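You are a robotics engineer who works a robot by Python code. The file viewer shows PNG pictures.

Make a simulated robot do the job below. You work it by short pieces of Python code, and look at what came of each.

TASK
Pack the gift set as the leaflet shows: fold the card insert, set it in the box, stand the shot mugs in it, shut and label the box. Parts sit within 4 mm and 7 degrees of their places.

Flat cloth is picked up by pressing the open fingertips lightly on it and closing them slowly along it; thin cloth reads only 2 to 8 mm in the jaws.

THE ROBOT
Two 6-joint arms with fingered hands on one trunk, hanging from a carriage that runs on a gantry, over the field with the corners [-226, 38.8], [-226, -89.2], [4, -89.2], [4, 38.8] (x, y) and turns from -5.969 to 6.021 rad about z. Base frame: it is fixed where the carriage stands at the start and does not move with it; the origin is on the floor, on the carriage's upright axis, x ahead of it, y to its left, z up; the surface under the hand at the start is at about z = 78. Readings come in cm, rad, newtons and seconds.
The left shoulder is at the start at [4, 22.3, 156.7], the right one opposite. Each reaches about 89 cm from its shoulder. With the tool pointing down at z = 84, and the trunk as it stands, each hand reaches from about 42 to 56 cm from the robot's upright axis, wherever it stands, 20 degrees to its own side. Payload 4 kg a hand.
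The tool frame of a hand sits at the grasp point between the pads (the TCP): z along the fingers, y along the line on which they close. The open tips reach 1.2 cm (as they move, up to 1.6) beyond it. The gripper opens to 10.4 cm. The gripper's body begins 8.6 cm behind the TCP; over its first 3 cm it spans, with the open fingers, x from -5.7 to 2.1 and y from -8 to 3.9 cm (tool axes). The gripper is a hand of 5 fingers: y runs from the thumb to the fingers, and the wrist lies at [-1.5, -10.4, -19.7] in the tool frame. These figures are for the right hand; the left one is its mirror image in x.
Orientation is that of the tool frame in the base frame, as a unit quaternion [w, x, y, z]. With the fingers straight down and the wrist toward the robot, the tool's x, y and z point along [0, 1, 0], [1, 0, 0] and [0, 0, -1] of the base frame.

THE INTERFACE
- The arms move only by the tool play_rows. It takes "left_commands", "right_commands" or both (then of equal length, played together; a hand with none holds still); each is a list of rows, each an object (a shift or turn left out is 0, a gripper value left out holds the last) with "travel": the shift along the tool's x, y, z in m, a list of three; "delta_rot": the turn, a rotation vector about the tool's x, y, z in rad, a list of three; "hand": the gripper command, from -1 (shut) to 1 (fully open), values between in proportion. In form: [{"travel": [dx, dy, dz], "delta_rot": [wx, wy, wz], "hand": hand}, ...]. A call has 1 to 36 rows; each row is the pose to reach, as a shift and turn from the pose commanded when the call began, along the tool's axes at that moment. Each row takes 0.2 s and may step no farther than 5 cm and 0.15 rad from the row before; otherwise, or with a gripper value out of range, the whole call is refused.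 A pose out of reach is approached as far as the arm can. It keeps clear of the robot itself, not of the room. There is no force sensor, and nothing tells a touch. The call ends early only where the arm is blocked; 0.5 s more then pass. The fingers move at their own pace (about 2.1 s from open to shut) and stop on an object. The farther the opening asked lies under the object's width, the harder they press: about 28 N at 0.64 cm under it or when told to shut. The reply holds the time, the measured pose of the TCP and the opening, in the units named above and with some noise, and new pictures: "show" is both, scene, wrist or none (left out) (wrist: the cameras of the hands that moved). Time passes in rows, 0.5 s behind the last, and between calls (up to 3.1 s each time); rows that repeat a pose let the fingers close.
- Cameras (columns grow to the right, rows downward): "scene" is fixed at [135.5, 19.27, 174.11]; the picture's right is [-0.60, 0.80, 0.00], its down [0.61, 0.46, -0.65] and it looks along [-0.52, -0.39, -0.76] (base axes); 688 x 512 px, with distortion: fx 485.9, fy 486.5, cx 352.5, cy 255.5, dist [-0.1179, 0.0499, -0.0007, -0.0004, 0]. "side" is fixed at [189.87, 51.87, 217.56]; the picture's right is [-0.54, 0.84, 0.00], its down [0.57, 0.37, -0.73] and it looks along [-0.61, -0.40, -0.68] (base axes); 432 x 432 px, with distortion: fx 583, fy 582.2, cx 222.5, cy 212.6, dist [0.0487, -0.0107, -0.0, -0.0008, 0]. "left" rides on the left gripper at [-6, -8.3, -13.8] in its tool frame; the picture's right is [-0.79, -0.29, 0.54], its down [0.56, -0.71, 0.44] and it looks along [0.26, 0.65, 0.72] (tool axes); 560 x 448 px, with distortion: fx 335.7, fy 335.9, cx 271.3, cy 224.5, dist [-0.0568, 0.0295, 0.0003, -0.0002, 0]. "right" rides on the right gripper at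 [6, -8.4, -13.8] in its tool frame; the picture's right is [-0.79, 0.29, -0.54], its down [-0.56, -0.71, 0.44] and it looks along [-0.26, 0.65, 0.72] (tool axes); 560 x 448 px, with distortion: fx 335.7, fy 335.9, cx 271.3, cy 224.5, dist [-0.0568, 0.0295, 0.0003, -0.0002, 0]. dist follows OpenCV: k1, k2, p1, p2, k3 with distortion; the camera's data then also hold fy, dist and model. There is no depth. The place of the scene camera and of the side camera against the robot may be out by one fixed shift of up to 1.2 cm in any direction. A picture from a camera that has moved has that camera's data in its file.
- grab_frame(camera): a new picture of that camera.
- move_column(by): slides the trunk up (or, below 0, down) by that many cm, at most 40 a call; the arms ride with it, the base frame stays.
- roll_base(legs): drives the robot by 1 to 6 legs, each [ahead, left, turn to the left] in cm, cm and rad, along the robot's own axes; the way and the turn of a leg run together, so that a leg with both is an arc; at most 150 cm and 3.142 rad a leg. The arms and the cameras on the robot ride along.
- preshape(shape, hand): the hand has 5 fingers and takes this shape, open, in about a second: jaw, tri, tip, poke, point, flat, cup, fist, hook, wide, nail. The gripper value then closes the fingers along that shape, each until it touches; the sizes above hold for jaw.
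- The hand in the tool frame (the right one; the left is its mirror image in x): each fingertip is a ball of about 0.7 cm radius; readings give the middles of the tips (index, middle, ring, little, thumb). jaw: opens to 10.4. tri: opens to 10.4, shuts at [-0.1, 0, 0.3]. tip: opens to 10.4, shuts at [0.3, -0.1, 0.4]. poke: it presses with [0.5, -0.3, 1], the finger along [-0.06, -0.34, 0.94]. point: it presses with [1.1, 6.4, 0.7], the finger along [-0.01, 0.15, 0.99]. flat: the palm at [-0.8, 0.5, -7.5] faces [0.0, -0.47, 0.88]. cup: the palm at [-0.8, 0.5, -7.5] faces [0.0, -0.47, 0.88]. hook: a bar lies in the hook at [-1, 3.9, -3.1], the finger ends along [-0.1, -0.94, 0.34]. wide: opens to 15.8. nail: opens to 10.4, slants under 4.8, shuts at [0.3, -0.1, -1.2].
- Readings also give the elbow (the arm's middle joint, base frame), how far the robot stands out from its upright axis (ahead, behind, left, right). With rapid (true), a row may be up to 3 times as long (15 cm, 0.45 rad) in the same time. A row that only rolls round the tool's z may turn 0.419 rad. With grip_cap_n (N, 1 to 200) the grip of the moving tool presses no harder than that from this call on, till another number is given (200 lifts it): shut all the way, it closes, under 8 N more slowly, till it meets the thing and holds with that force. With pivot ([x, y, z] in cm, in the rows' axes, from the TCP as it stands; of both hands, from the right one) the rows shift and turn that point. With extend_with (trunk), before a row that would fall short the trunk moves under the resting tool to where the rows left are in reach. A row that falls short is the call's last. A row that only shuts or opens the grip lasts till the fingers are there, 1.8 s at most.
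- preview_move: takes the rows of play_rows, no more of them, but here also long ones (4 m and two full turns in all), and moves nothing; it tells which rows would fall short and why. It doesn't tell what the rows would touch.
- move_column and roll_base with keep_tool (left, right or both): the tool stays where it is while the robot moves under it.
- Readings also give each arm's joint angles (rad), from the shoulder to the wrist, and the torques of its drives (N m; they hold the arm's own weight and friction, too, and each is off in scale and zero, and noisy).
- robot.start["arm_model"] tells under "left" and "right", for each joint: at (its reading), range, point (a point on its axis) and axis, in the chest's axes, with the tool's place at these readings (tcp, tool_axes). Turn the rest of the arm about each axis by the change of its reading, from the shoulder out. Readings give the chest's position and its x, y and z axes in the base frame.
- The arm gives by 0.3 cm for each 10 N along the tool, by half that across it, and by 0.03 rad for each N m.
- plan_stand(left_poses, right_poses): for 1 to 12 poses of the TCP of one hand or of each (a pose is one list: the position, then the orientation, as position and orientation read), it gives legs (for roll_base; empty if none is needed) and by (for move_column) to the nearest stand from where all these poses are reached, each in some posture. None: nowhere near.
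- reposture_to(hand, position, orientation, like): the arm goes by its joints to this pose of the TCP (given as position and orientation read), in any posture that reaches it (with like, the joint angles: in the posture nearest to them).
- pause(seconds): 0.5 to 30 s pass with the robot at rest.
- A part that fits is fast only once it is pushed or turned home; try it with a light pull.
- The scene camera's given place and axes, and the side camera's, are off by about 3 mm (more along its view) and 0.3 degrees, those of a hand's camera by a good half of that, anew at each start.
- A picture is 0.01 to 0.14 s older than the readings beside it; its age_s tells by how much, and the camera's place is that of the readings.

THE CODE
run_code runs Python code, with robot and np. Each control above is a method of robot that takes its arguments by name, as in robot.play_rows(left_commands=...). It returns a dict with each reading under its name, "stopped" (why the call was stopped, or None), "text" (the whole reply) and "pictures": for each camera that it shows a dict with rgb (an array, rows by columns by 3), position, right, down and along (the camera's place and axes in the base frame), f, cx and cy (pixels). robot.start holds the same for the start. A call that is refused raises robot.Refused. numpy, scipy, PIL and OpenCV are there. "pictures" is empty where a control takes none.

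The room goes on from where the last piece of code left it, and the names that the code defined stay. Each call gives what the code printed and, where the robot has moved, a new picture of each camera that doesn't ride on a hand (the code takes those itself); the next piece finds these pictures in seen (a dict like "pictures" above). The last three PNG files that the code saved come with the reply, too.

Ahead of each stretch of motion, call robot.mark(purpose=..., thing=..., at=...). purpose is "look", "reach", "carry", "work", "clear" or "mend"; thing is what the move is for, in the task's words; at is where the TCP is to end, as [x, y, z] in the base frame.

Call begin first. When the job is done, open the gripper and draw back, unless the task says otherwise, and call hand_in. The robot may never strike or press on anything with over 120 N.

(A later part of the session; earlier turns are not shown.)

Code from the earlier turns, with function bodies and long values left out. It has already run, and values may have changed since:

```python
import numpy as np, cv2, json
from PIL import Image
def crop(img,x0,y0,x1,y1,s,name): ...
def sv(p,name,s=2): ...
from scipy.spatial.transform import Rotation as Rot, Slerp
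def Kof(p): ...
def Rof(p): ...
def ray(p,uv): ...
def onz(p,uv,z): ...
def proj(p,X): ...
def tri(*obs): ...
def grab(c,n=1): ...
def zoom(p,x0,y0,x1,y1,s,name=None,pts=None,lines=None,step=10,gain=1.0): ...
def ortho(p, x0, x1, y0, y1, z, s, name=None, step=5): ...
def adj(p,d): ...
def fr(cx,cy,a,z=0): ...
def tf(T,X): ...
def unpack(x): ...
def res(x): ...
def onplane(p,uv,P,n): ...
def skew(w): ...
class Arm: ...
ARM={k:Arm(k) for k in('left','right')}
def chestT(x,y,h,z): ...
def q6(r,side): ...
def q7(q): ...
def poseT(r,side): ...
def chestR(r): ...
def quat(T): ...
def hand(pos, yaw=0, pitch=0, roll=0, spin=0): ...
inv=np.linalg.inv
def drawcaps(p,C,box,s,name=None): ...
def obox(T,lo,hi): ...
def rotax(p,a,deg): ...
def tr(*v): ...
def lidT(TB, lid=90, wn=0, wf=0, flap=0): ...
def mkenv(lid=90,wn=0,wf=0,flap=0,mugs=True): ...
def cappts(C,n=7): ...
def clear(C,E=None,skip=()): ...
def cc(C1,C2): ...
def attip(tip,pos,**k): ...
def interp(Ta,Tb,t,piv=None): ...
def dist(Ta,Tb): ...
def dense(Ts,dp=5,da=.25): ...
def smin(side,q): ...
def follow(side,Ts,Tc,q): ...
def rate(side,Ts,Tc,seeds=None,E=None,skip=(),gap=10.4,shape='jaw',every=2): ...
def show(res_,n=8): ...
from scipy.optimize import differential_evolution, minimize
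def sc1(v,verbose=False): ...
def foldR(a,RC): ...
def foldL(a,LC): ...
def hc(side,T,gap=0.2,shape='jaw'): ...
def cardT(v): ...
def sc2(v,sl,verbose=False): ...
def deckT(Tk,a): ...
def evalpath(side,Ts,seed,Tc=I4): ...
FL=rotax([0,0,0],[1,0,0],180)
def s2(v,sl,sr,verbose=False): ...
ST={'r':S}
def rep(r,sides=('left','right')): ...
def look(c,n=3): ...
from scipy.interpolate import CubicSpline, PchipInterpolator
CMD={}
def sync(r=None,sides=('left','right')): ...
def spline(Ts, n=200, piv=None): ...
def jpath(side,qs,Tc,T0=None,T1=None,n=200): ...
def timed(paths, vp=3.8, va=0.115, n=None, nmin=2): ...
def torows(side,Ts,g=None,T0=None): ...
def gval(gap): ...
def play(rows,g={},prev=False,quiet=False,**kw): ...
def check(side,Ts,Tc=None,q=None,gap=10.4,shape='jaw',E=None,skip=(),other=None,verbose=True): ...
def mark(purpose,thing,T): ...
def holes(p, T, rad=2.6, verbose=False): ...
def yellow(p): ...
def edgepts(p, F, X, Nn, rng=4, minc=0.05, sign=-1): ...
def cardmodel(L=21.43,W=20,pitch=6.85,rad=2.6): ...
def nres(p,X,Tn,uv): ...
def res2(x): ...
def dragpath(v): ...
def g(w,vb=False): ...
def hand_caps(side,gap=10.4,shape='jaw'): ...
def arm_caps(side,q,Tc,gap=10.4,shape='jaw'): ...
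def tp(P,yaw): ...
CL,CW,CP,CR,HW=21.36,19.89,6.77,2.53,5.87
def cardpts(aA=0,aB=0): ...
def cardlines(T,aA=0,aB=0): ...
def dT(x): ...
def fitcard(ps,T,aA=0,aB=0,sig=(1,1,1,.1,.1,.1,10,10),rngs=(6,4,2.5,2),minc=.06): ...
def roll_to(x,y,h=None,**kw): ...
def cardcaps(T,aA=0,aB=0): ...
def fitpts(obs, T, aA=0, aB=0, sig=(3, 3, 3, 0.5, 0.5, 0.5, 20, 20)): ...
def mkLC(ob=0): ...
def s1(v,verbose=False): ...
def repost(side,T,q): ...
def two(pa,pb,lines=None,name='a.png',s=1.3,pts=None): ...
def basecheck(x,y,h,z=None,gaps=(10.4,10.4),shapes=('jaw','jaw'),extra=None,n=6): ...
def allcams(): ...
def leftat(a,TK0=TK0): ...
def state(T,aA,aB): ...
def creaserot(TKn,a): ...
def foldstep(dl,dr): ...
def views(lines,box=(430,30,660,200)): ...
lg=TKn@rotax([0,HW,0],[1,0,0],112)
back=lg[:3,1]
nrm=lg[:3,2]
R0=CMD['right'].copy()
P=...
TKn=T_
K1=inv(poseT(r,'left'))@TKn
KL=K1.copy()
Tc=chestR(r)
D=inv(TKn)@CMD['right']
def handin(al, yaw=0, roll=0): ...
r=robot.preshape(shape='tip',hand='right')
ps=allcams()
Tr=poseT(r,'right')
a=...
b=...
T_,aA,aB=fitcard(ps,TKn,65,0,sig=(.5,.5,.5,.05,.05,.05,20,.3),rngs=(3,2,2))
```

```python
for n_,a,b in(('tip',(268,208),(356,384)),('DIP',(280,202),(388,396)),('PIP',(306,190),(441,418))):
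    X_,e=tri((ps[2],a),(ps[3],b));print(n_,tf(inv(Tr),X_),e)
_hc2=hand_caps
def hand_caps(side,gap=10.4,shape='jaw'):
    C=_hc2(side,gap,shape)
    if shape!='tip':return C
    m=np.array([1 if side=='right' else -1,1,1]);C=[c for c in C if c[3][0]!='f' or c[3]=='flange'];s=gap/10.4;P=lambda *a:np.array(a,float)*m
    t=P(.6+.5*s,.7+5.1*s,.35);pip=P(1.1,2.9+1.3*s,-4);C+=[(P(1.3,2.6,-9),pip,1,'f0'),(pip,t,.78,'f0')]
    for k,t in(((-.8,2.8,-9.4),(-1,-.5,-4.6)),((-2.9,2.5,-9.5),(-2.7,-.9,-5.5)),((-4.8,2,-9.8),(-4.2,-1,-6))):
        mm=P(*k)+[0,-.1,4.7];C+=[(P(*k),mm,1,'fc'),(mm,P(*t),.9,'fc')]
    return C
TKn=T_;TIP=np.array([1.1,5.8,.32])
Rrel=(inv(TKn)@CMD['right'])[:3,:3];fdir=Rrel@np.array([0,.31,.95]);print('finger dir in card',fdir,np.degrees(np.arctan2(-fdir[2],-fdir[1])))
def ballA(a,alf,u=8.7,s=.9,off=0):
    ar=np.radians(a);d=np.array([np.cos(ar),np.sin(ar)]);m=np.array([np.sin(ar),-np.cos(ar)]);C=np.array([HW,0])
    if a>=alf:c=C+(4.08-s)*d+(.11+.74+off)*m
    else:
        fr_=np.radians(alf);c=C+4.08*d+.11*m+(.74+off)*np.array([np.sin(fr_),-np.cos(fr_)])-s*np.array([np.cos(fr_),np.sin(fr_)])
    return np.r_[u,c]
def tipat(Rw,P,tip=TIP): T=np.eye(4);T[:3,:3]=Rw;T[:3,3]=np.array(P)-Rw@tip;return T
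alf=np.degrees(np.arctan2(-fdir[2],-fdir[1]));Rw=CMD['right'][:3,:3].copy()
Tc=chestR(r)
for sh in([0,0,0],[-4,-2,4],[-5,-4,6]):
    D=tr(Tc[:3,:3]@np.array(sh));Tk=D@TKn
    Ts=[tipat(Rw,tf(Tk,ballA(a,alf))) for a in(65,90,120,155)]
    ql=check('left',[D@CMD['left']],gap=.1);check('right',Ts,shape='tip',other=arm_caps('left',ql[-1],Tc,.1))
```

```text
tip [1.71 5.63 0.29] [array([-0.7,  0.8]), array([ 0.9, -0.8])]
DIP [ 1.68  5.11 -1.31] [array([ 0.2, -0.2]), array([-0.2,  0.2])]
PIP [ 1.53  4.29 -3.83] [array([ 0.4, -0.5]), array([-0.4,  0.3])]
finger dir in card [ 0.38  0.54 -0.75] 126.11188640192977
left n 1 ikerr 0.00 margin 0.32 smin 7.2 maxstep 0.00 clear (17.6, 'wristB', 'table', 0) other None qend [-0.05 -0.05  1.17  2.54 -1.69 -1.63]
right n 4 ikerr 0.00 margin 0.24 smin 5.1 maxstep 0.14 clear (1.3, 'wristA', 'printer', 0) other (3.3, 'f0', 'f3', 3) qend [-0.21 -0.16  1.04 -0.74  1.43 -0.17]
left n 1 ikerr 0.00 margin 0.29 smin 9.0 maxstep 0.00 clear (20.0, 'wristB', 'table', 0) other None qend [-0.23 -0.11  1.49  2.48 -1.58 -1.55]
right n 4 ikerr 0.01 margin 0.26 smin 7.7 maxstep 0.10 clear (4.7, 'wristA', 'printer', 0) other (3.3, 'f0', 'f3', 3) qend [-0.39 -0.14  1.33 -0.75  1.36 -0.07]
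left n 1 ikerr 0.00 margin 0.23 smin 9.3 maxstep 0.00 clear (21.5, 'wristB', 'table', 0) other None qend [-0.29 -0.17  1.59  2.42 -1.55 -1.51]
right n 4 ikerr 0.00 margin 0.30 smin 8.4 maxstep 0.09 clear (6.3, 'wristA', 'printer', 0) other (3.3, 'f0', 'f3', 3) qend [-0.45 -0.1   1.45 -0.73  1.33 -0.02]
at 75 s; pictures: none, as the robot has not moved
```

```python
sh=Tc[:3,:3]@np.array([-4,-1.5,4.]);N=60
P0_=tf(inv(TKn),tf(CMD['right'],TIP));print(P0_)
keys=np.array([P0_,[6,4.2,6.4],[8,7.6,6.0],ballA(65,alf,off=.5)])
s_=np.r_[0,np.cumsum(np.linalg.norm(np.diff(keys,axis=0),axis=1))];Pc=CubicSpline(s_,keys,bc_type='natural')(np.linspace(0,s_[-1],N))
w=np.clip(np.linspace(0,1.15,N),0,1)
pl=[tr(sh*t)@CMD['left'] for t in w];pr=[tipat(Rw,tf(tr(sh*t)@TKn,p)) for t,p in zip(w,Pc)]
rows=timed({'left':pl,'right':pr},vp=2.2)
Ql=check('left',rows['left'],gap=.1);Qr=check('right',rows['right'],shape='tip',other=arm_caps('left',Ql[-1],Tc,.1))
print([cc(hc('right',b,10.4,'tip'),[(tf(a@K1,[u_,HW+4.08*np.cos(1.134),4.08*np.sin(1.134)]),)*2+(.12,'edge') for u_ in np.arange(-4,10.7,.5)])[0] for a,b in zip(rows['left'],rows['right'])])
mark('reach','card insert',rows['right'][-1])
r=play(rows)
ps=allcams();TKn,aA,aB=fitcard(ps,poseT(r,'left')@K1,65,0,sig=(.5,.5,.5,.05,.05,.05,20,.3),rngs=(3,2,2))
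tip=tf(poseT(r,'right'),r['right_fingertips'][0]);print(r['right_fingertips'][0],tf(inv(TKn),tip))
views(cardlines(TKn,aA,aB),(400,0,630,170))
```

```text
[ 3.17 -1.8   3.21]
left n 7 ikerr 0.01 margin 0.31 smin 7.4 maxstep 0.08 clear (17.8, 'wristB', 'table', 0) other None qend [-0.23 -0.1   1.49  2.49 -1.58 -1.55]
right n 7 ikerr 0.01 margin 0.29 smin 7.3 maxstep 0.10 clear (3.3, 'wristA', 'printer', 3) other (6.5, 'f0', 'th', 0) qend [-0.2  -0.11  1.05 -0.7   1.43 -0.14]
[7.7, 5.8, 3.8, 2.2, 0.9, 0.5, 0.5]
t 76.6 stopped None base [3.51, -14.02, 0.433] chest [3.52, -14.34, 151.63]
left [31.07, -2.98, 118.72] [0.82, 0.516, 0.237, 0.072] gap 0.01 q [-0.24 -0.09  1.49  2.49 -1.58 -1.54]
right [43.16, -5.55, 106.08] [0.427, 0.083, 0.694, 0.574] gap 9.94 q [-0.2  -0.1   1.04 -0.7   1.43 -0.14]
left meas-cmd [-0.01  0.13  0.04] [ 0.02  0.   -0.19]
right meas-cmd [ 0.14 -0.09 -0.08] [ 0.13 -0.02 -0.06]
fit n [97, 118, 42, 54] rms 0.85 d [-0.05 -0.05 -0.06] [-0.13 -0.32 -0.6 ] legs [59.32 -0.11]
[1.1, 5.75, 0.29] [8.41 9.44 3.95]
at 77 s; pictures: scene, side, a.png, b.png
```

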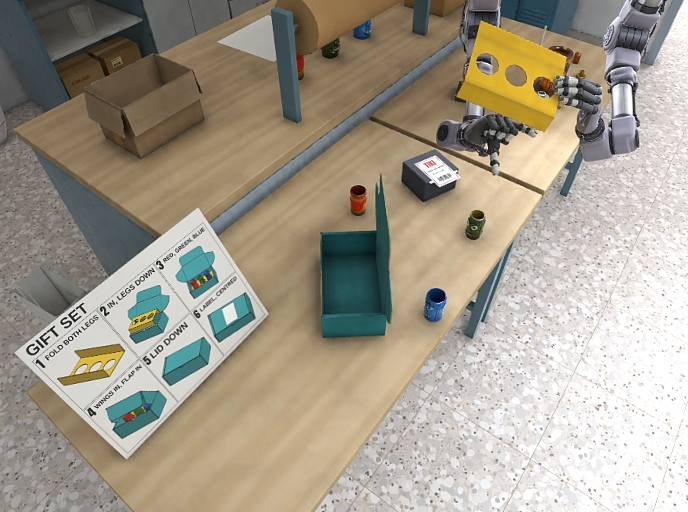

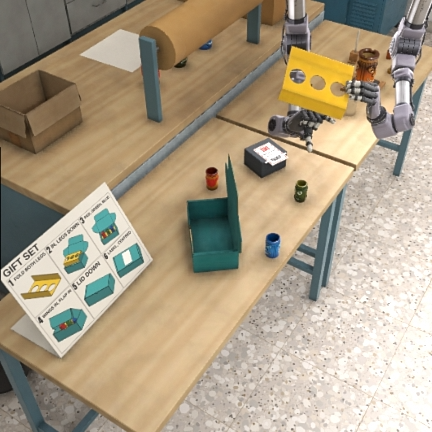

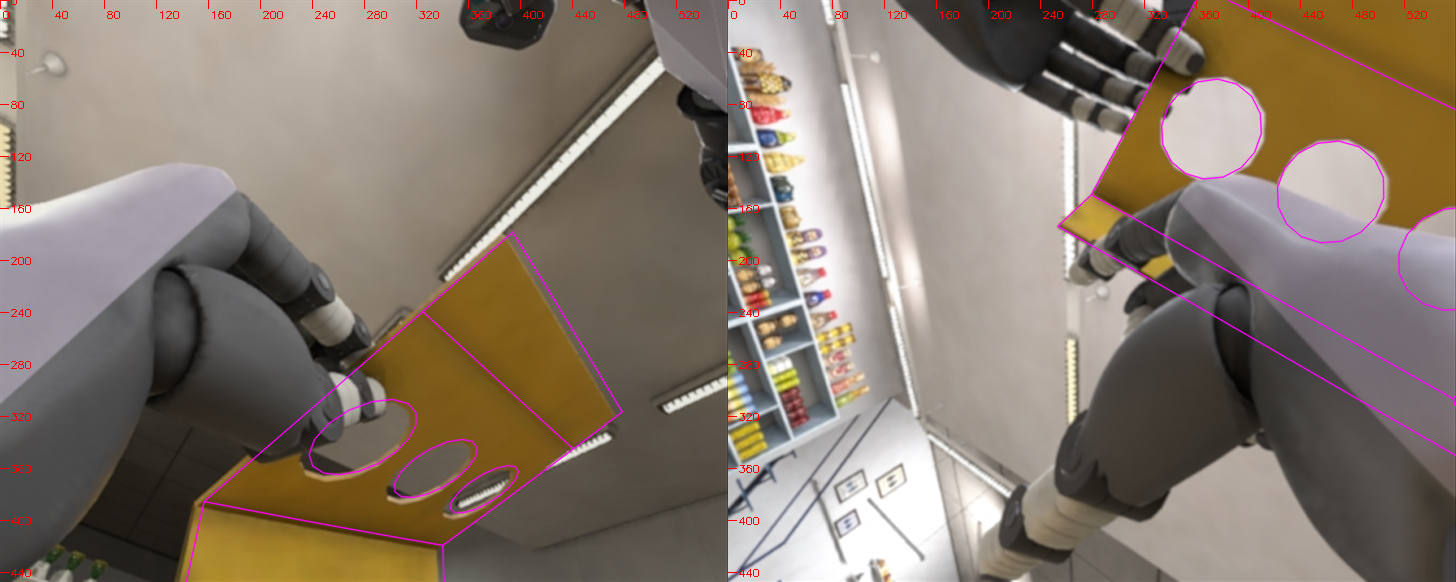

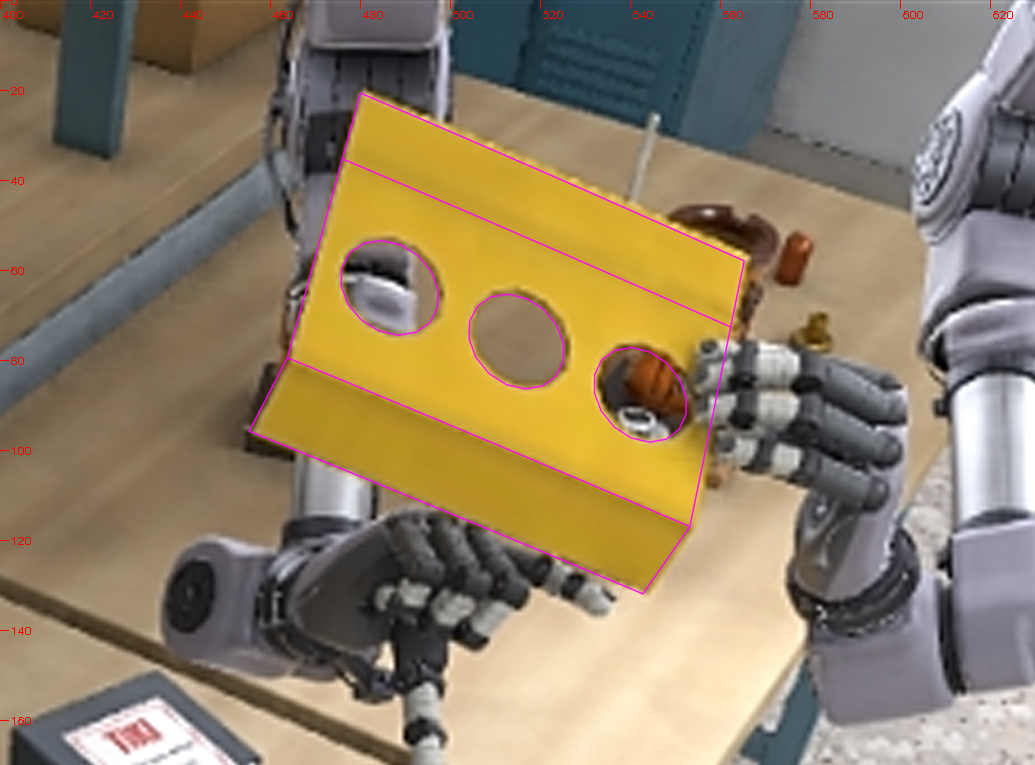

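```python
def pushrows(P,Rw,vp=1.0):
    P=np.array(P);cur=tf(CMD['right'],TIP);P=np.r_[[cur],P];s_=np.r_[0,np.cumsum(np.linalg.norm(np.diff(P,axis=0),axis=1))]
    P=np.array([np.interp(np.linspace(0,s_[-1],80),s_,P[:,k]) for k in range(3)]).T
    return timed({'right':[tipat(Rw,p) for p in P]},vp=vp)
rows=pushrows([tf(TKn,ballA(a,alf,u=9.0)) for a in np.linspace(64,122,12)],Rw)
mark('work','card insert',tipat(Rw,tf(TKn,ballA(155,alf))))
r=play(rows);print(r['left_fingertips'],r['right_fingertips'][0],r['left_joint torques'])
ps=allcams();TKn,aA,aB=fitcard(ps,poseT(r,'left')@K1,112,0,sig=(1,1,1,.15,.15,.15,20,.3),rngs=(6,4,3,2))
def state2():
    r=ST['r'];K=inv(poseT(r,'left'))@TKn;D=inv(KL)@K
    print('aA %.1f aB %.1f'%(aA,aB),'deck turn in left grip',np.degrees(Rot.from_matrix(D[:3,:3]).as_rotvec()),'left tips',tf(inv(K),r['left_fingertips'])[[0,1,2,4]].ravel(),'right tip',tf(inv(TKn)@poseT(r,'right'),r['right_fingertips'][0]))
state2();views(cardlines(TKn,aA,aB),(400,0,630,170))
```

```text
t 78.5 stopped None base [3.51, -14.02, 0.433] chest [3.52, -14.34, 151.63]
right [39.43, -6.01, 108.33] [0.426, 0.084, 0.695, 0.572] gap 10.18 q [-0.34 -0.14  1.24 -0.74  1.39 -0.1 ]
right meas-cmd [ 0.19  0.   -0.1 ] [-0.03  0.19 -0.16]
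[[-0.6, 0.45, 0.38], [0.98, 0.36, 0.3], [2.65, 0.3, 0.05], [4.33, 0.12, -1.34], [-0.04, -0.69, 0.3]] [1.09, 5.65, 0.45] [3.0, -3.07, 1.75, 6.48, 0.59, 0.0, -0.05]
fit n [75, 108, 21, 92] rms 0.90 d [-0.02  0.27  0.05] [-1.04  0.9  -1.17] legs [117.55  -0.12]
aA 117.5 aB -0.1 deck turn in left grip [-1.04  0.9  -1.17] left tips [ 9.47 -3.13 -0.58  9.58 -1.55 -0.68  9.87  0.11 -0.81  9.44 -2.43  0.48] right tip [8.88 5.22 3.58]
at 79 s; pictures: scene, side, a.png, b.png
```

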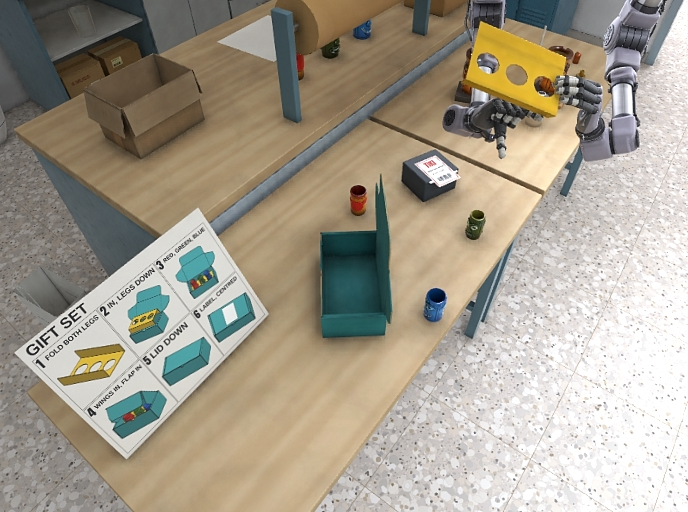

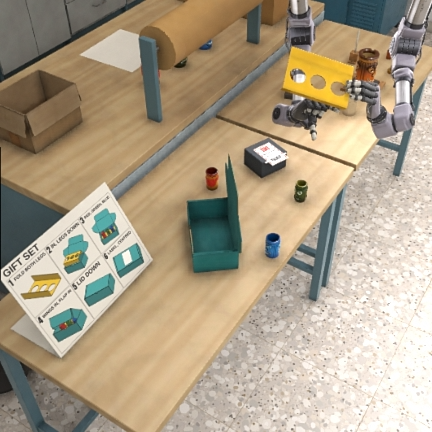

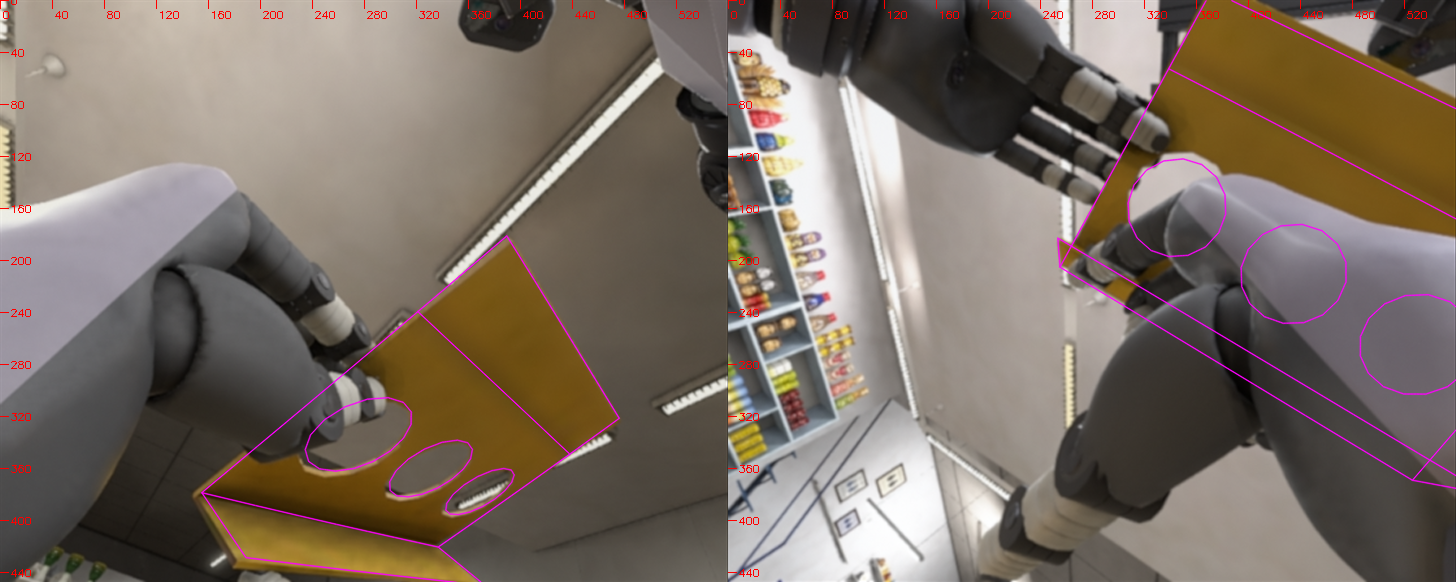

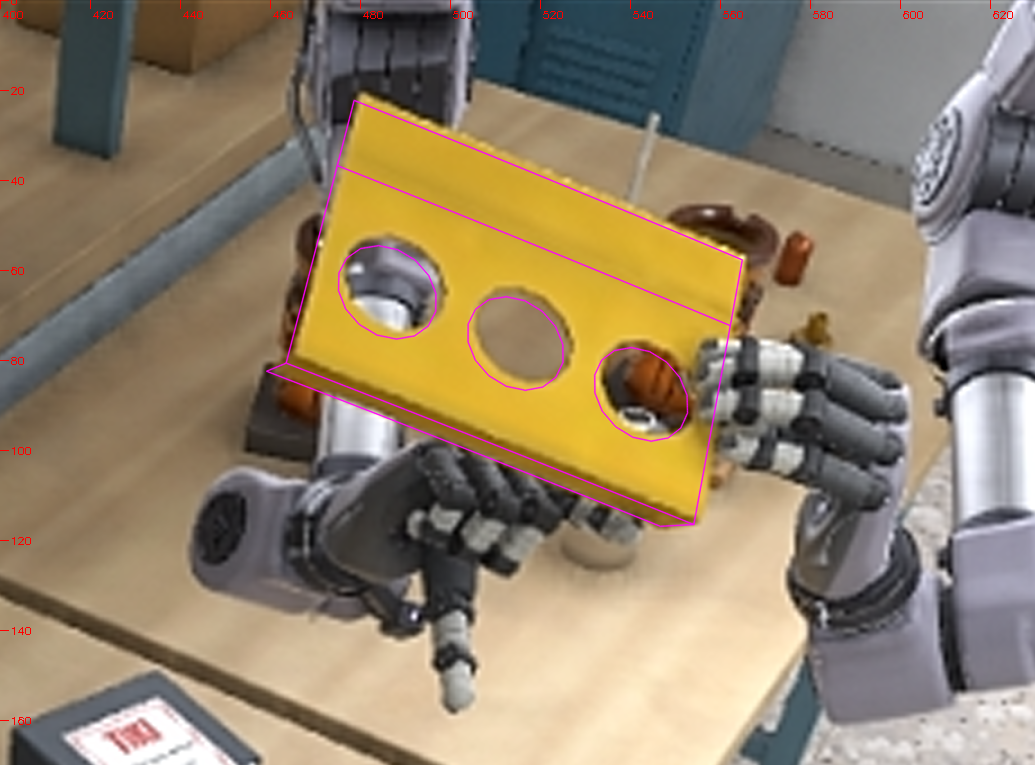

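```python
K1=inv(poseT(r,'left'))@TKn
rows=pushrows([tf(TKn,ballA(a,alf,u=9.0,s=.75)) for a in np.linspace(126,156,8)],Rw,vp=.8)
r=play(rows);print(r['left_fingertips'],r['right_fingertips'][0],r['left_joint torques'])
ps=allcams();TKn,aA,aB=fitcard(ps,poseT(r,'left')@K1,148,0,sig=(1,1,1,.15,.15,.15,20,.3),rngs=(6,4,3,2))
state2();views(cardlines(TKn,aA,aB),(400,0,630,170))
```

```text
t 79.7 stopped None base [3.51, -14.02, 0.433] chest [3.52, -14.34, 151.63]
right [38.28, -5.98, 110.33] [0.427, 0.084, 0.696, 0.571] gap 10.18 q [-0.4  -0.16  1.34 -0.77  1.35 -0.07]
right meas-cmd [ 0.08 -0.13  0.04] [-0.19  0.17 -0.27]
[[-0.63, 0.4, 0.39], [1.05, 0.45, 0.35], [2.62, 0.42, 0.0], [4.33, 0.12, -1.34], [-0.04, -0.69, 0.3]] [1.08, 5.55, 0.38] [3.46, -3.88, 1.82, 5.91, 0.5, 0.07, -0.04]
fit n [72, 82, 27, 66] rms 1.04 d [ 0.13 -0.36 -0.15] [-3.41 -1.15  1.49] legs [148.84  -0.08]
aA 148.8 aB -0.1 deck turn in left grip [-4.44 -0.2   0.37] left tips [ 9.23 -3.   -0.74  9.36 -1.33 -0.9   9.79  0.22 -0.94  9.27 -2.34  0.32] right tip [8.81 3.43 2.47]
at 80 s; pictures: scene, side, a.png, b.png
```

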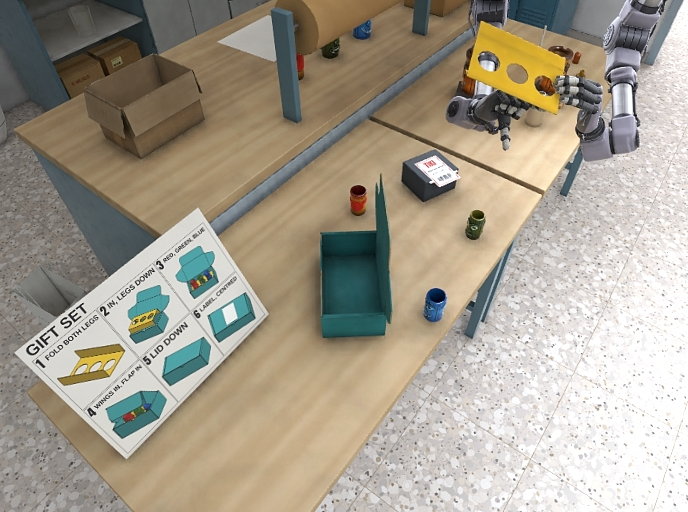

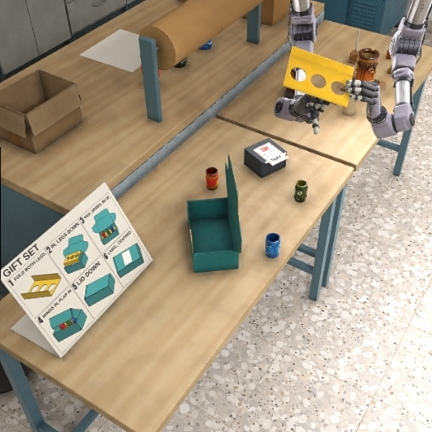

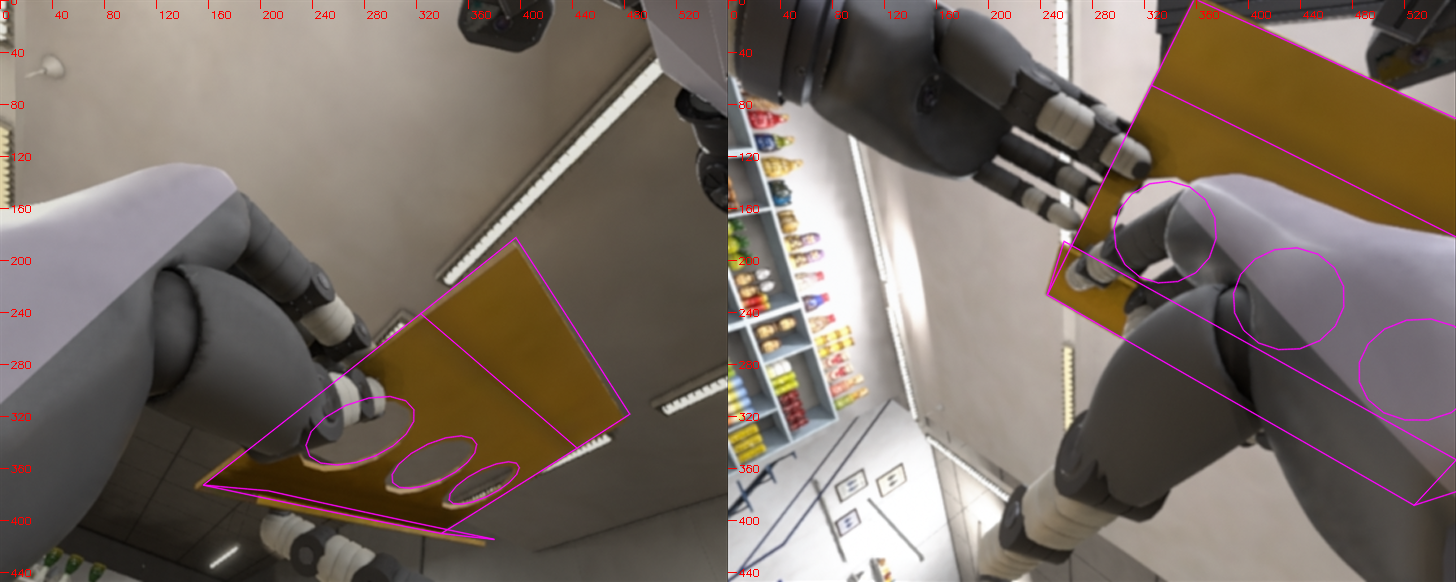

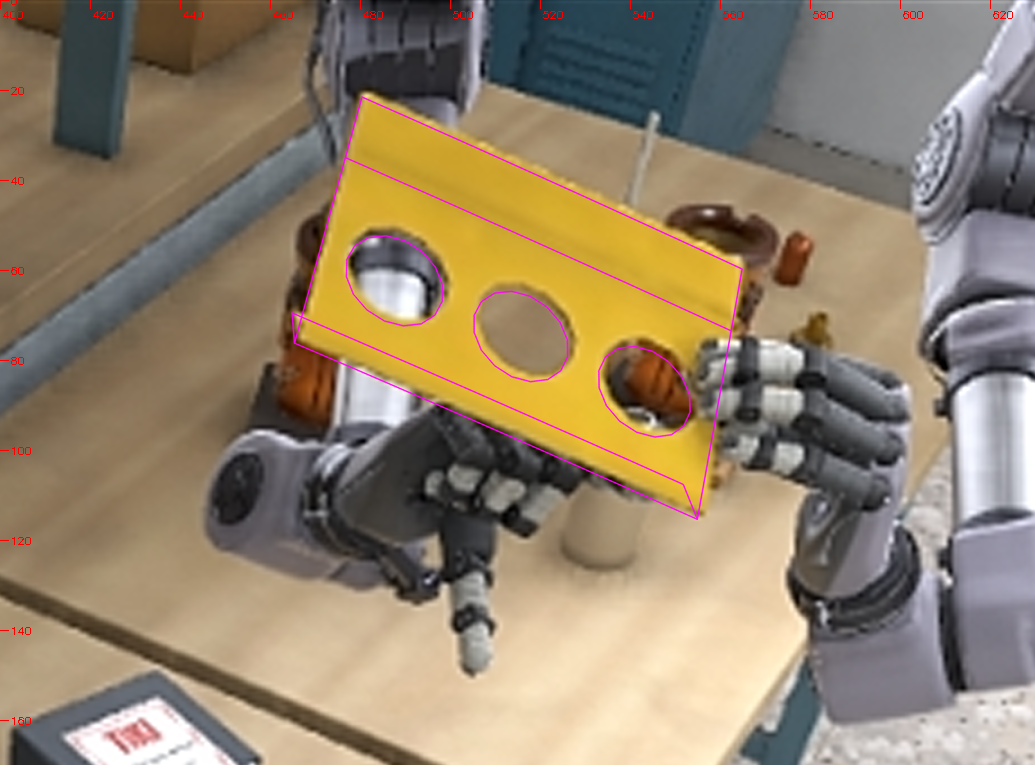

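```python
Tk_=poseT(r,'left')@KL
rows=pushrows([tf(Tk_,ballA(a,alf,u=9.0,s=.75,off=o)) for a,o in((140,0),(125,0),(110,0),(95,.1),(82,.3))],Rw,vp=1.6)
mark('clear','card insert',rows['right'][-1])
r=play(rows);print(r['right_fingertips'][0])
ps=allcams()
for sub in([3],[2],[0,1],[0,1,2,3]):
    T_,aA,aB=fitcard([ps[i] for i in sub],Tk_,85,0,sig=(.4,.4,.4,.05,.05,.05,20,.3),rngs=(6,4,3,2,2))
TKn=T_;state2();views(cardlines(TKn,aA,aB),(400,0,630,170))
```

```text
t 81.6 stopped None base [3.51, -14.02, 0.433] chest [3.52, -14.34, 151.63]
right [41.52, -5.6, 106.6] [0.427, 0.081, 0.694, 0.574] gap 10.18 q [-0.25 -0.12  1.1  -0.71  1.43 -0.13]
right meas-cmd [-0.01 -0.01 -0.04] [ 0.04 -0.15  0.1 ]
[1.12, 5.38, 0.42]
fit n [102] rms 0.77 d [0.51 0.4  0.15] [-1.71 -0.27 -1.05] legs [80.18 -0.02]
fit n [41] rms 1.14 d [-0.08 -0.05 -0.01] [-3.59 -4.21  0.56] legs [91.74  0.01]
fit n [96, 114] rms 0.74 d [-0.32  0.9  -1.13] [-4.58  1.78  0.82] legs [ 3.48 -0.1 ]
fit n [92, 108, 17, 95] rms 0.85 d [-0.05  0.38 -0.12] [-2.94 -0.14 -0.96] legs [-4.39 -0.06]
aA -4.4 aB -0.1 deck turn in left grip [-3.09 -0.16 -0.93] left tips [ 9.5  -3.26 -0.59  9.61 -1.61 -0.77 10.01  0.02 -0.79  9.51 -2.57  0.45] right tip [8.92 7.68 4.85]
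at 82 s; pictures: scene, side, a.png, b.png
```

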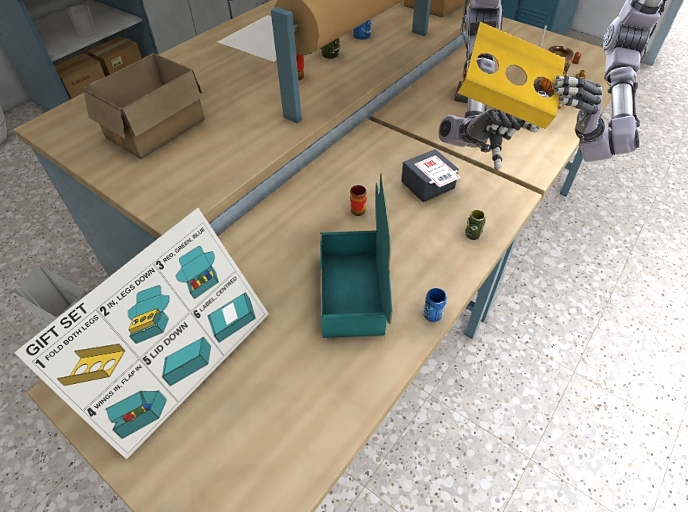

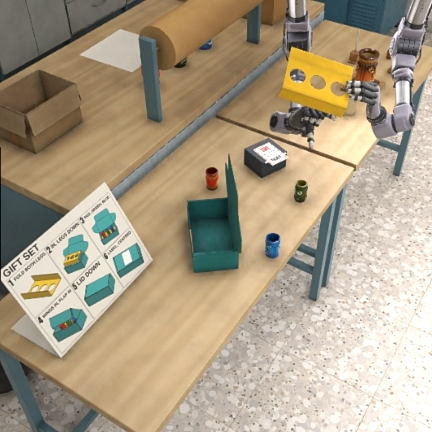

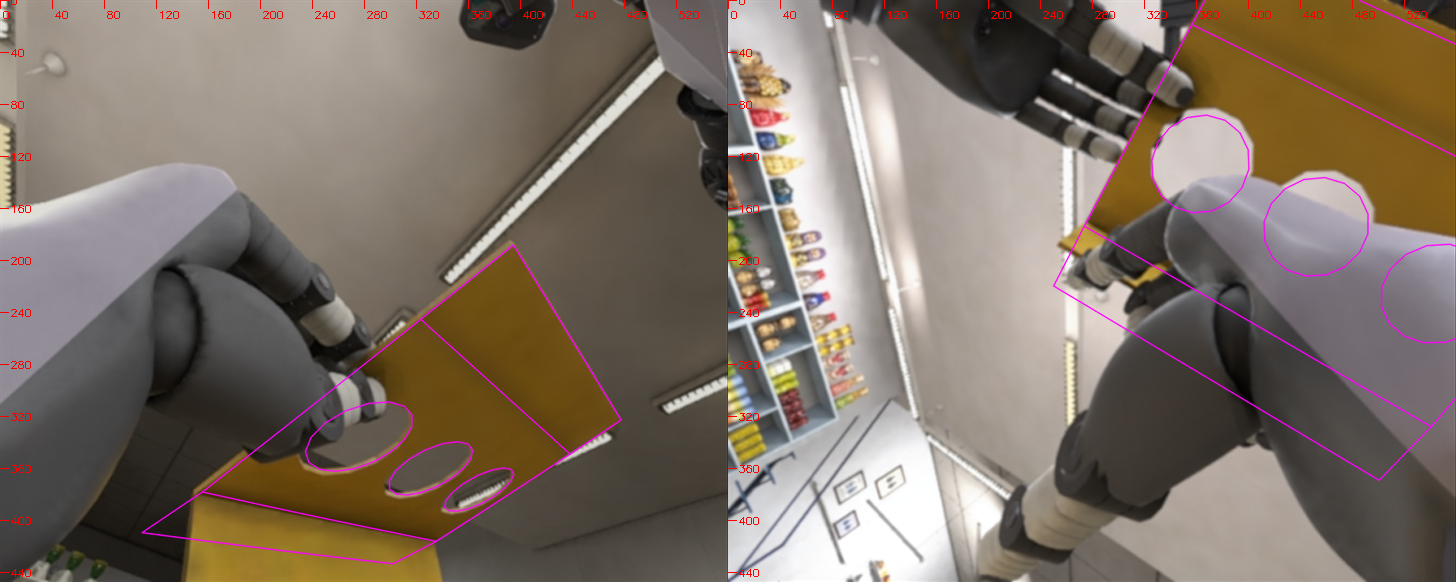

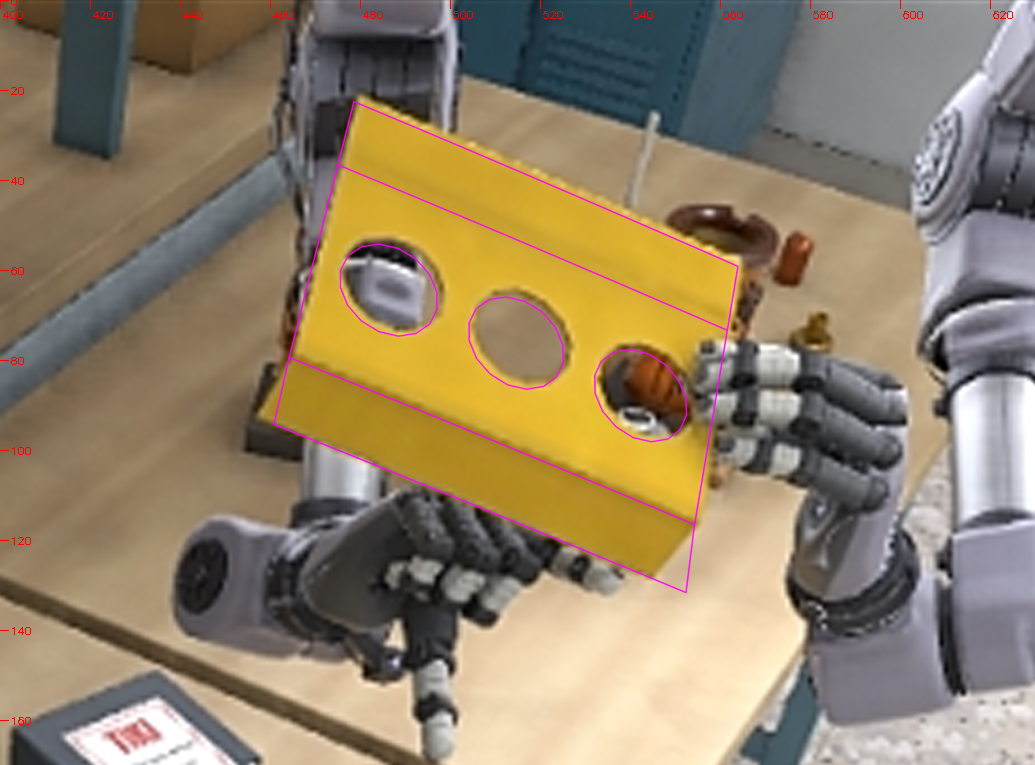

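```python
a=zoom(ps[0],450,65,570,140,8,step=10);b=zoom(ps[2],235,140,355,230,8,step=10);Image.fromarray(np.vstack([a,b])).save('a.png')
for ang in(70,75,80,85):
    E=[[-CL/2,HW+4.08*np.cos(np.radians(ang)),4.08*np.sin(np.radians(ang))],[CL/2,HW+4.08*np.cos(np.radians(ang)),4.08*np.sin(np.radians(ang))]]
    Cc=[[-CL/2,HW,0],[CL/2,HW,0]]
    print(ang,(proj(ps[0],tf(TKn,E))-proj(ps[0],tf(TKn,Cc))).ravel(),(proj(ps[2],tf(TKn,E))-proj(ps[2],tf(TKn,Cc)))[1])
print(proj(ps[0],tf(TKn,Cc)),proj(ps[2],tf(TKn,Cc)))
```

```text
70 [ -8.37  15.13 -10.63  13.63] [-23.37  20.09]
75 [ -8.23  14.13 -10.66  12.58] [-21.44  15.58]
80 [ -8.03  13.02 -10.62  11.44] [-19.28  10.85]
85 [ -7.77  11.82 -10.49  10.22] [-16.92   5.95]
[[464.17  79.32]
 [554.24 116.48]] [[540.53 327.85]
 [273.73 173.63]]
at 82 s; pictures: a.png
```

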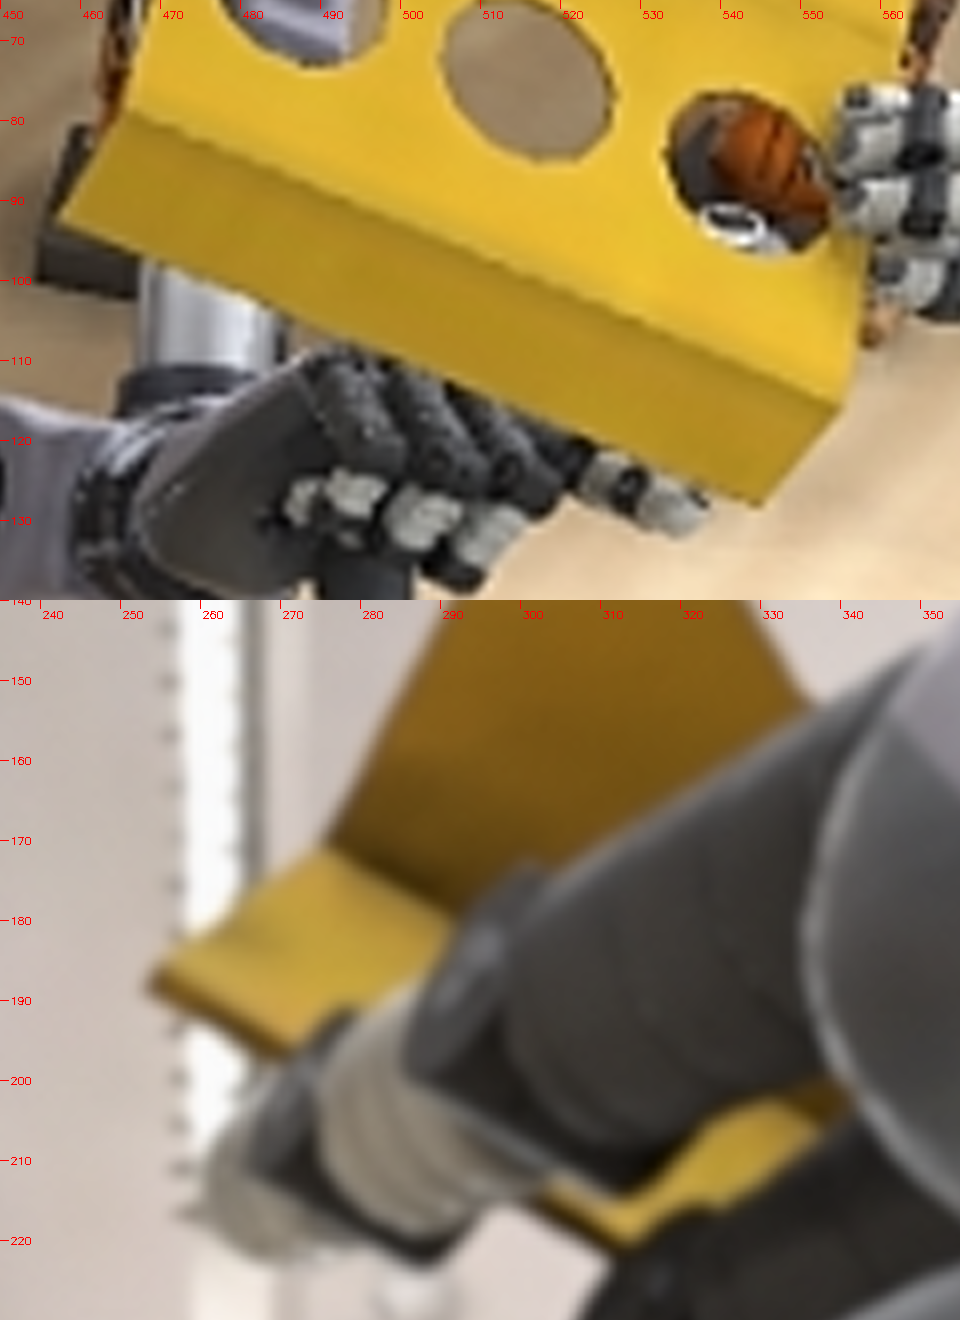

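```python
TKn,aA,aB=fitcard(ps,Tk_,75,0,sig=(.4,.4,.4,.05,.05,.05,1,.3),rngs=(2,2));KL=inv(poseT(r,'left'))@TKn
MIR=np.diag([1,-1,1.])
def ballB(b,alf,u=8.7,s=.8,off=0):
    # alf: finger's backward direction, measured like b (from -v toward +n)
    return MIR@ballA(b,alf,u,s,off) if b>=alf else MIR@ballA(b,alf,u,s,off)
def RB(al,yaw):
    # hand orientation in card frame for pushing leg B; -z_tool at al from -v toward +n; index side toward +u
    z=-np.array([0,-np.cos(np.radians(al)),np.sin(np.radians(al))]);x=np.array([1.,0,0]);return (np.c_[x,np.cross(z,x),z]@Rot.from_euler('y',yaw,degrees=True).as_matrix())
print((inv(TKn)@CMD['right'])[:3,:3],RB(34,20),sep='\n')
TAKE=FL@hand([0,0,0])
def s3(v,verbose=False):
    Tk=cardT(v)@FL
    b=evalpath('left',[Tk@inv(KL)],[-.18,.2,1.9,1.94,-1.5,-1.8])
    Rb=Tk[:3,:3]@RB(v[6],v[7])
    a=evalpath('right',[tipat(Rb,tf(Tk,ballB(x,-90))) for x in(0,75,150)],[-.3,.1,1.7,-1.2,.8,.6])
    c=evalpath('right',[Tk@TAKE@tr(0,0,-4),Tk@TAKE],[-.1,.2,1.9,-1.84,1.5,1.48])
    if verbose:print(b,a,c,sep='\n')
    return -min(a[0],b[0],c[0],1.25)+.002*(abs(v[4]-17)+abs(v[3]+90)+abs(v[5]-26))+.004*np.linalg.norm(np.array(v[:3])-[32,-11,-31])
print((inv(Tc)@TKn@FL)[:3],cardT([0,0,0,-90,17,26])[:3,:3])
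f=differential_evolution(s3,[(30,50),(-12,3),(-45,-28),(-100,-55),(-28,17),(-35,35),(-35,-18),(10,40)],popsize=5,maxiter=35,seed=1,polish=False,tol=1e-3)
print(f.x,f.fun);s3(f.x,True);V3=f.x
```

```text
fit n [83, 107, 40, 52] rms 0.99 d [0.01 0.04 0.02] [-0.9   0.27  0.12] legs [74.39 -0.09]
[[ 0.92  0.19  0.34]
 [-0.17 -0.6   0.78]
 [ 0.35 -0.78 -0.52]]
[[ 0.94  0.    0.34]
 [-0.28 -0.56  0.78]
 [ 0.19 -0.83 -0.53]]
[[ -0.01  -0.9    0.43  31.86]
 [  0.96   0.12   0.26 -10.9 ]
 [ -0.29   0.41   0.86 -31.1 ]] [[ 0.   -0.9   0.44]
 [ 0.96  0.13  0.26]
 [-0.29  0.42  0.86]]
[ 33.4  -11.9  -39.08 -69.8   -3.92 -22.01 -34.96  37.36] -0.849673426390863
(np.float64(1.0609158435347266), array([[-0.25, -0.05,  1.62,  2.09, -1.69, -2.36]]), np.float64(0.31827475306041797), np.float64(9.444271310221211))
(np.float64(1.0834087528681677), array([[-0.52, -0.03,  1.2 , -0.79,  1.59,  0.72],
       [-0.39, -0.05,  1.  , -0.8 ,  1.62,  0.66],
       [-0.36, -0.08,  1.09, -0.82,  1.54,  0.74]]), np.float64(0.32502262586045033), np.float64(7.545841930832955))
(np.float64(1.0644328166551758), array([[-0.07,  0.37,  2.14, -1.96,  1.69,  1.55],
       [-0.09,  0.3 ,  2.03, -2.05,  1.67,  1.42]]), np.float64(0.3193298449965527), np.float64(7.927441105071133))
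at 82 s; pictures: none, as the robot has not moved
```

```python
Tc=chestR(r);Tk3=Tc@cardT([34,-11,-38,-70,-4,-20])@FL
N=80;ts=np.linspace(0,1,N)
def cardsurf(T,aA,aB,step=1.):
    w=4.08;P=[]
    for u_ in np.arange(-CL/2,CL/2+.01,CL/22):
        for v_ in np.linspace(-HW,HW,13):
            if min(np.hypot(u_-k*CP,v_) for k in(-1,0,1))>CR:P.append([u_,v_,0])
        for s,a in((1,aA),(-1,aB)):
            for r_ in(1,2,3,w):P.append([u_,s*(HW+r_*np.cos(np.radians(a))),r_*np.sin(np.radians(a))])
    return tf(T,P)
def ptclear(C,P):
    X,rr,nm=cappts(C,9);D=np.linalg.norm(X[:,None]-P[None],axis=2).min(1)-rr-.11;i=D.argmin();return round(float(D[i]),1),str(nm[i])
R0=(inv(TKn)@CMD['right'])[:3,:3];R1=RB(-30,33)
keys=np.array([tf(inv(TKn),tf(CMD['right'],TIP)),[7.6,4.5,7.0],[6.5,-4,7.0],[6.8,-11.3,3.0],[7.8,-11.6,-1.0],ballB(0,-90,u=8.7,off=.5)])
s_=np.r_[0,np.cumsum(np.linalg.norm(np.diff(keys,axis=0),axis=1))];Pc=CubicSpline(s_,keys,bc_type='natural')(ts*s_[-1])
w=np.clip((ts-.08)/.8,0,1);w=w*w*(3-2*w)
Tks=[interp(TKn,Tk3,t) for t in w];Rs=Slerp([0,1],Rot.from_matrix([R0,R1]))(w).as_matrix()
L0=CMD['left'];KLc=inv(L0)@TKn
rows=timed({'left':[T@inv(KLc) for T in Tks],'right':[T@tipat(R_,p) for T,R_,p in zip(Tks,Rs,Pc)]},vp=3,va=.11)
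Ql=check('left',rows['left'],gap=.1);Qr=check('right',rows['right'],shape='tip')
for a,b,ql,qr in zip(rows['left'],rows['right'],Ql,Qr):
    C=arm_caps('right',qr,Tc,10.4,'tip');print(ptclear(C,cardsurf(a@KLc,75,0)),cc(C,arm_caps('left',ql,Tc,.1)),b[:3,3])
```

```text
left n 14 ikerr 0.01 margin 0.31 smin 9.0 maxstep 0.08 clear (20.2, 'wristB', 'table', 0) other None qend [-0.24 -0.03  1.65  2.13 -1.66 -2.3 ]
right n 14 ikerr 0.01 margin 0.27 smin 7.5 maxstep 0.15 clear (4.3, 'wristB', 'printer', 9) other None qend [-0.55 -0.08  1.27 -0.77  1.55  0.67]
(0.0, 'f0') (6.9, 'f0', 'f3') [ 40.92  -6.32 106.4 ]
(2.0, 'f0') (7.6, 'f0', 'f3') [ 39.32  -8.03 105.91]
(4.7, 'f0') (6.8, 'f0', 'th') [ 37.11  -9.03 105.53]
(6.5, 'f0') (6.0, 'f0', 'th') [ 35.53  -9.16 105.35]
(6.7, 'f0') (5.5, 'f0', 'th') [ 34.15  -9.23 105.13]
(6.3, 'f0') (5.3, 'f0', 'th') [ 32.84  -9.41 104.77]
(5.9, 'f0') (5.5, 'f0', 'th') [ 31.58  -9.76 104.24]
(5.5, 'f0') (6.0, 'f0', 'th') [ 30.39 -10.26 103.55]
(4.9, 'f0') (6.7, 'f0', 'th') [ 29.24 -10.9  102.82]
(3.9, 'f0') (7.5, 'f0', 'th') [ 28.07 -11.72 102.27]
(2.1, 'f0') (7.9, 'f0', 'f0') [ 26.62 -12.89 102.63]
(1.1, 'f0') (7.5, 'f0', 'f0') [ 25.4  -13.46 104.95]
(0.5, 'f0') (5.5, 'f0', 'f0') [ 26.   -11.89 106.28]
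(0.5, 'f0') (4.7, 'f0', 'f0') [ 26.37 -11.18 106.55]
at 82 s; pictures: none, as the robot has not moved
```

```python
mark('reach','card insert',rows['right'][-1])
r=play(rows);print(r['left_fingertips'],r['right_fingertips'][0])
ps=allcams();TKn,aA,aB=fitcard(ps,poseT(r,'left')@KL,75,0,sig=(.5,.5,.5,.06,.06,.06,3,1),rngs=(4,3,2))
state2();views(cardlines(TKn,aA,aB),(400,20,630,190))
```

```text
t 84.9 stopped None base [3.51, -14.02, 0.433] chest [3.52, -14.34, 151.64]
left [30.53, -4.64, 113.62] [0.58, 0.688, 0.106, 0.423] gap 0.01 q [-0.25 -0.03  1.65  2.13 -1.66 -2.3 ]
right [26.35, -11.37, 106.61] [0.017, 0.13, 0.732, 0.669] gap 10.18 q [-0.56 -0.08  1.28 -0.76  1.55  0.67]
left meas-cmd [-0.09  0.07  0.08] [ 0.05  0.21 -0.15]
right meas-cmd [-0.02 -0.19  0.06] [ 0.09 -0.25 -0.11]
[[-0.63, 0.4, 0.39], [1.03, 0.43, 0.33], [2.67, 0.33, -0.03], [4.33, 0.12, -1.34], [-0.04, -0.69, 0.3]] [1.07, 5.4, 0.37]
fit n [71, 73, 7, 90] rms 0.84 d [-0.25 -0.01 -0.  ] [-2.5  -0.27 -1.  ] legs [55.4 -7.9]
aA 55.4 aB -7.9 deck turn in left grip [-2.5  -0.27 -1.  ] left tips [ 9.67 -2.91 -0.7   9.78 -1.26 -0.86 10.18  0.37 -0.87  9.68 -2.23  0.34] right tip [ 8.95 -9.37 -1.63]
at 85 s; pictures: scene, side, a.png, b.png
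```

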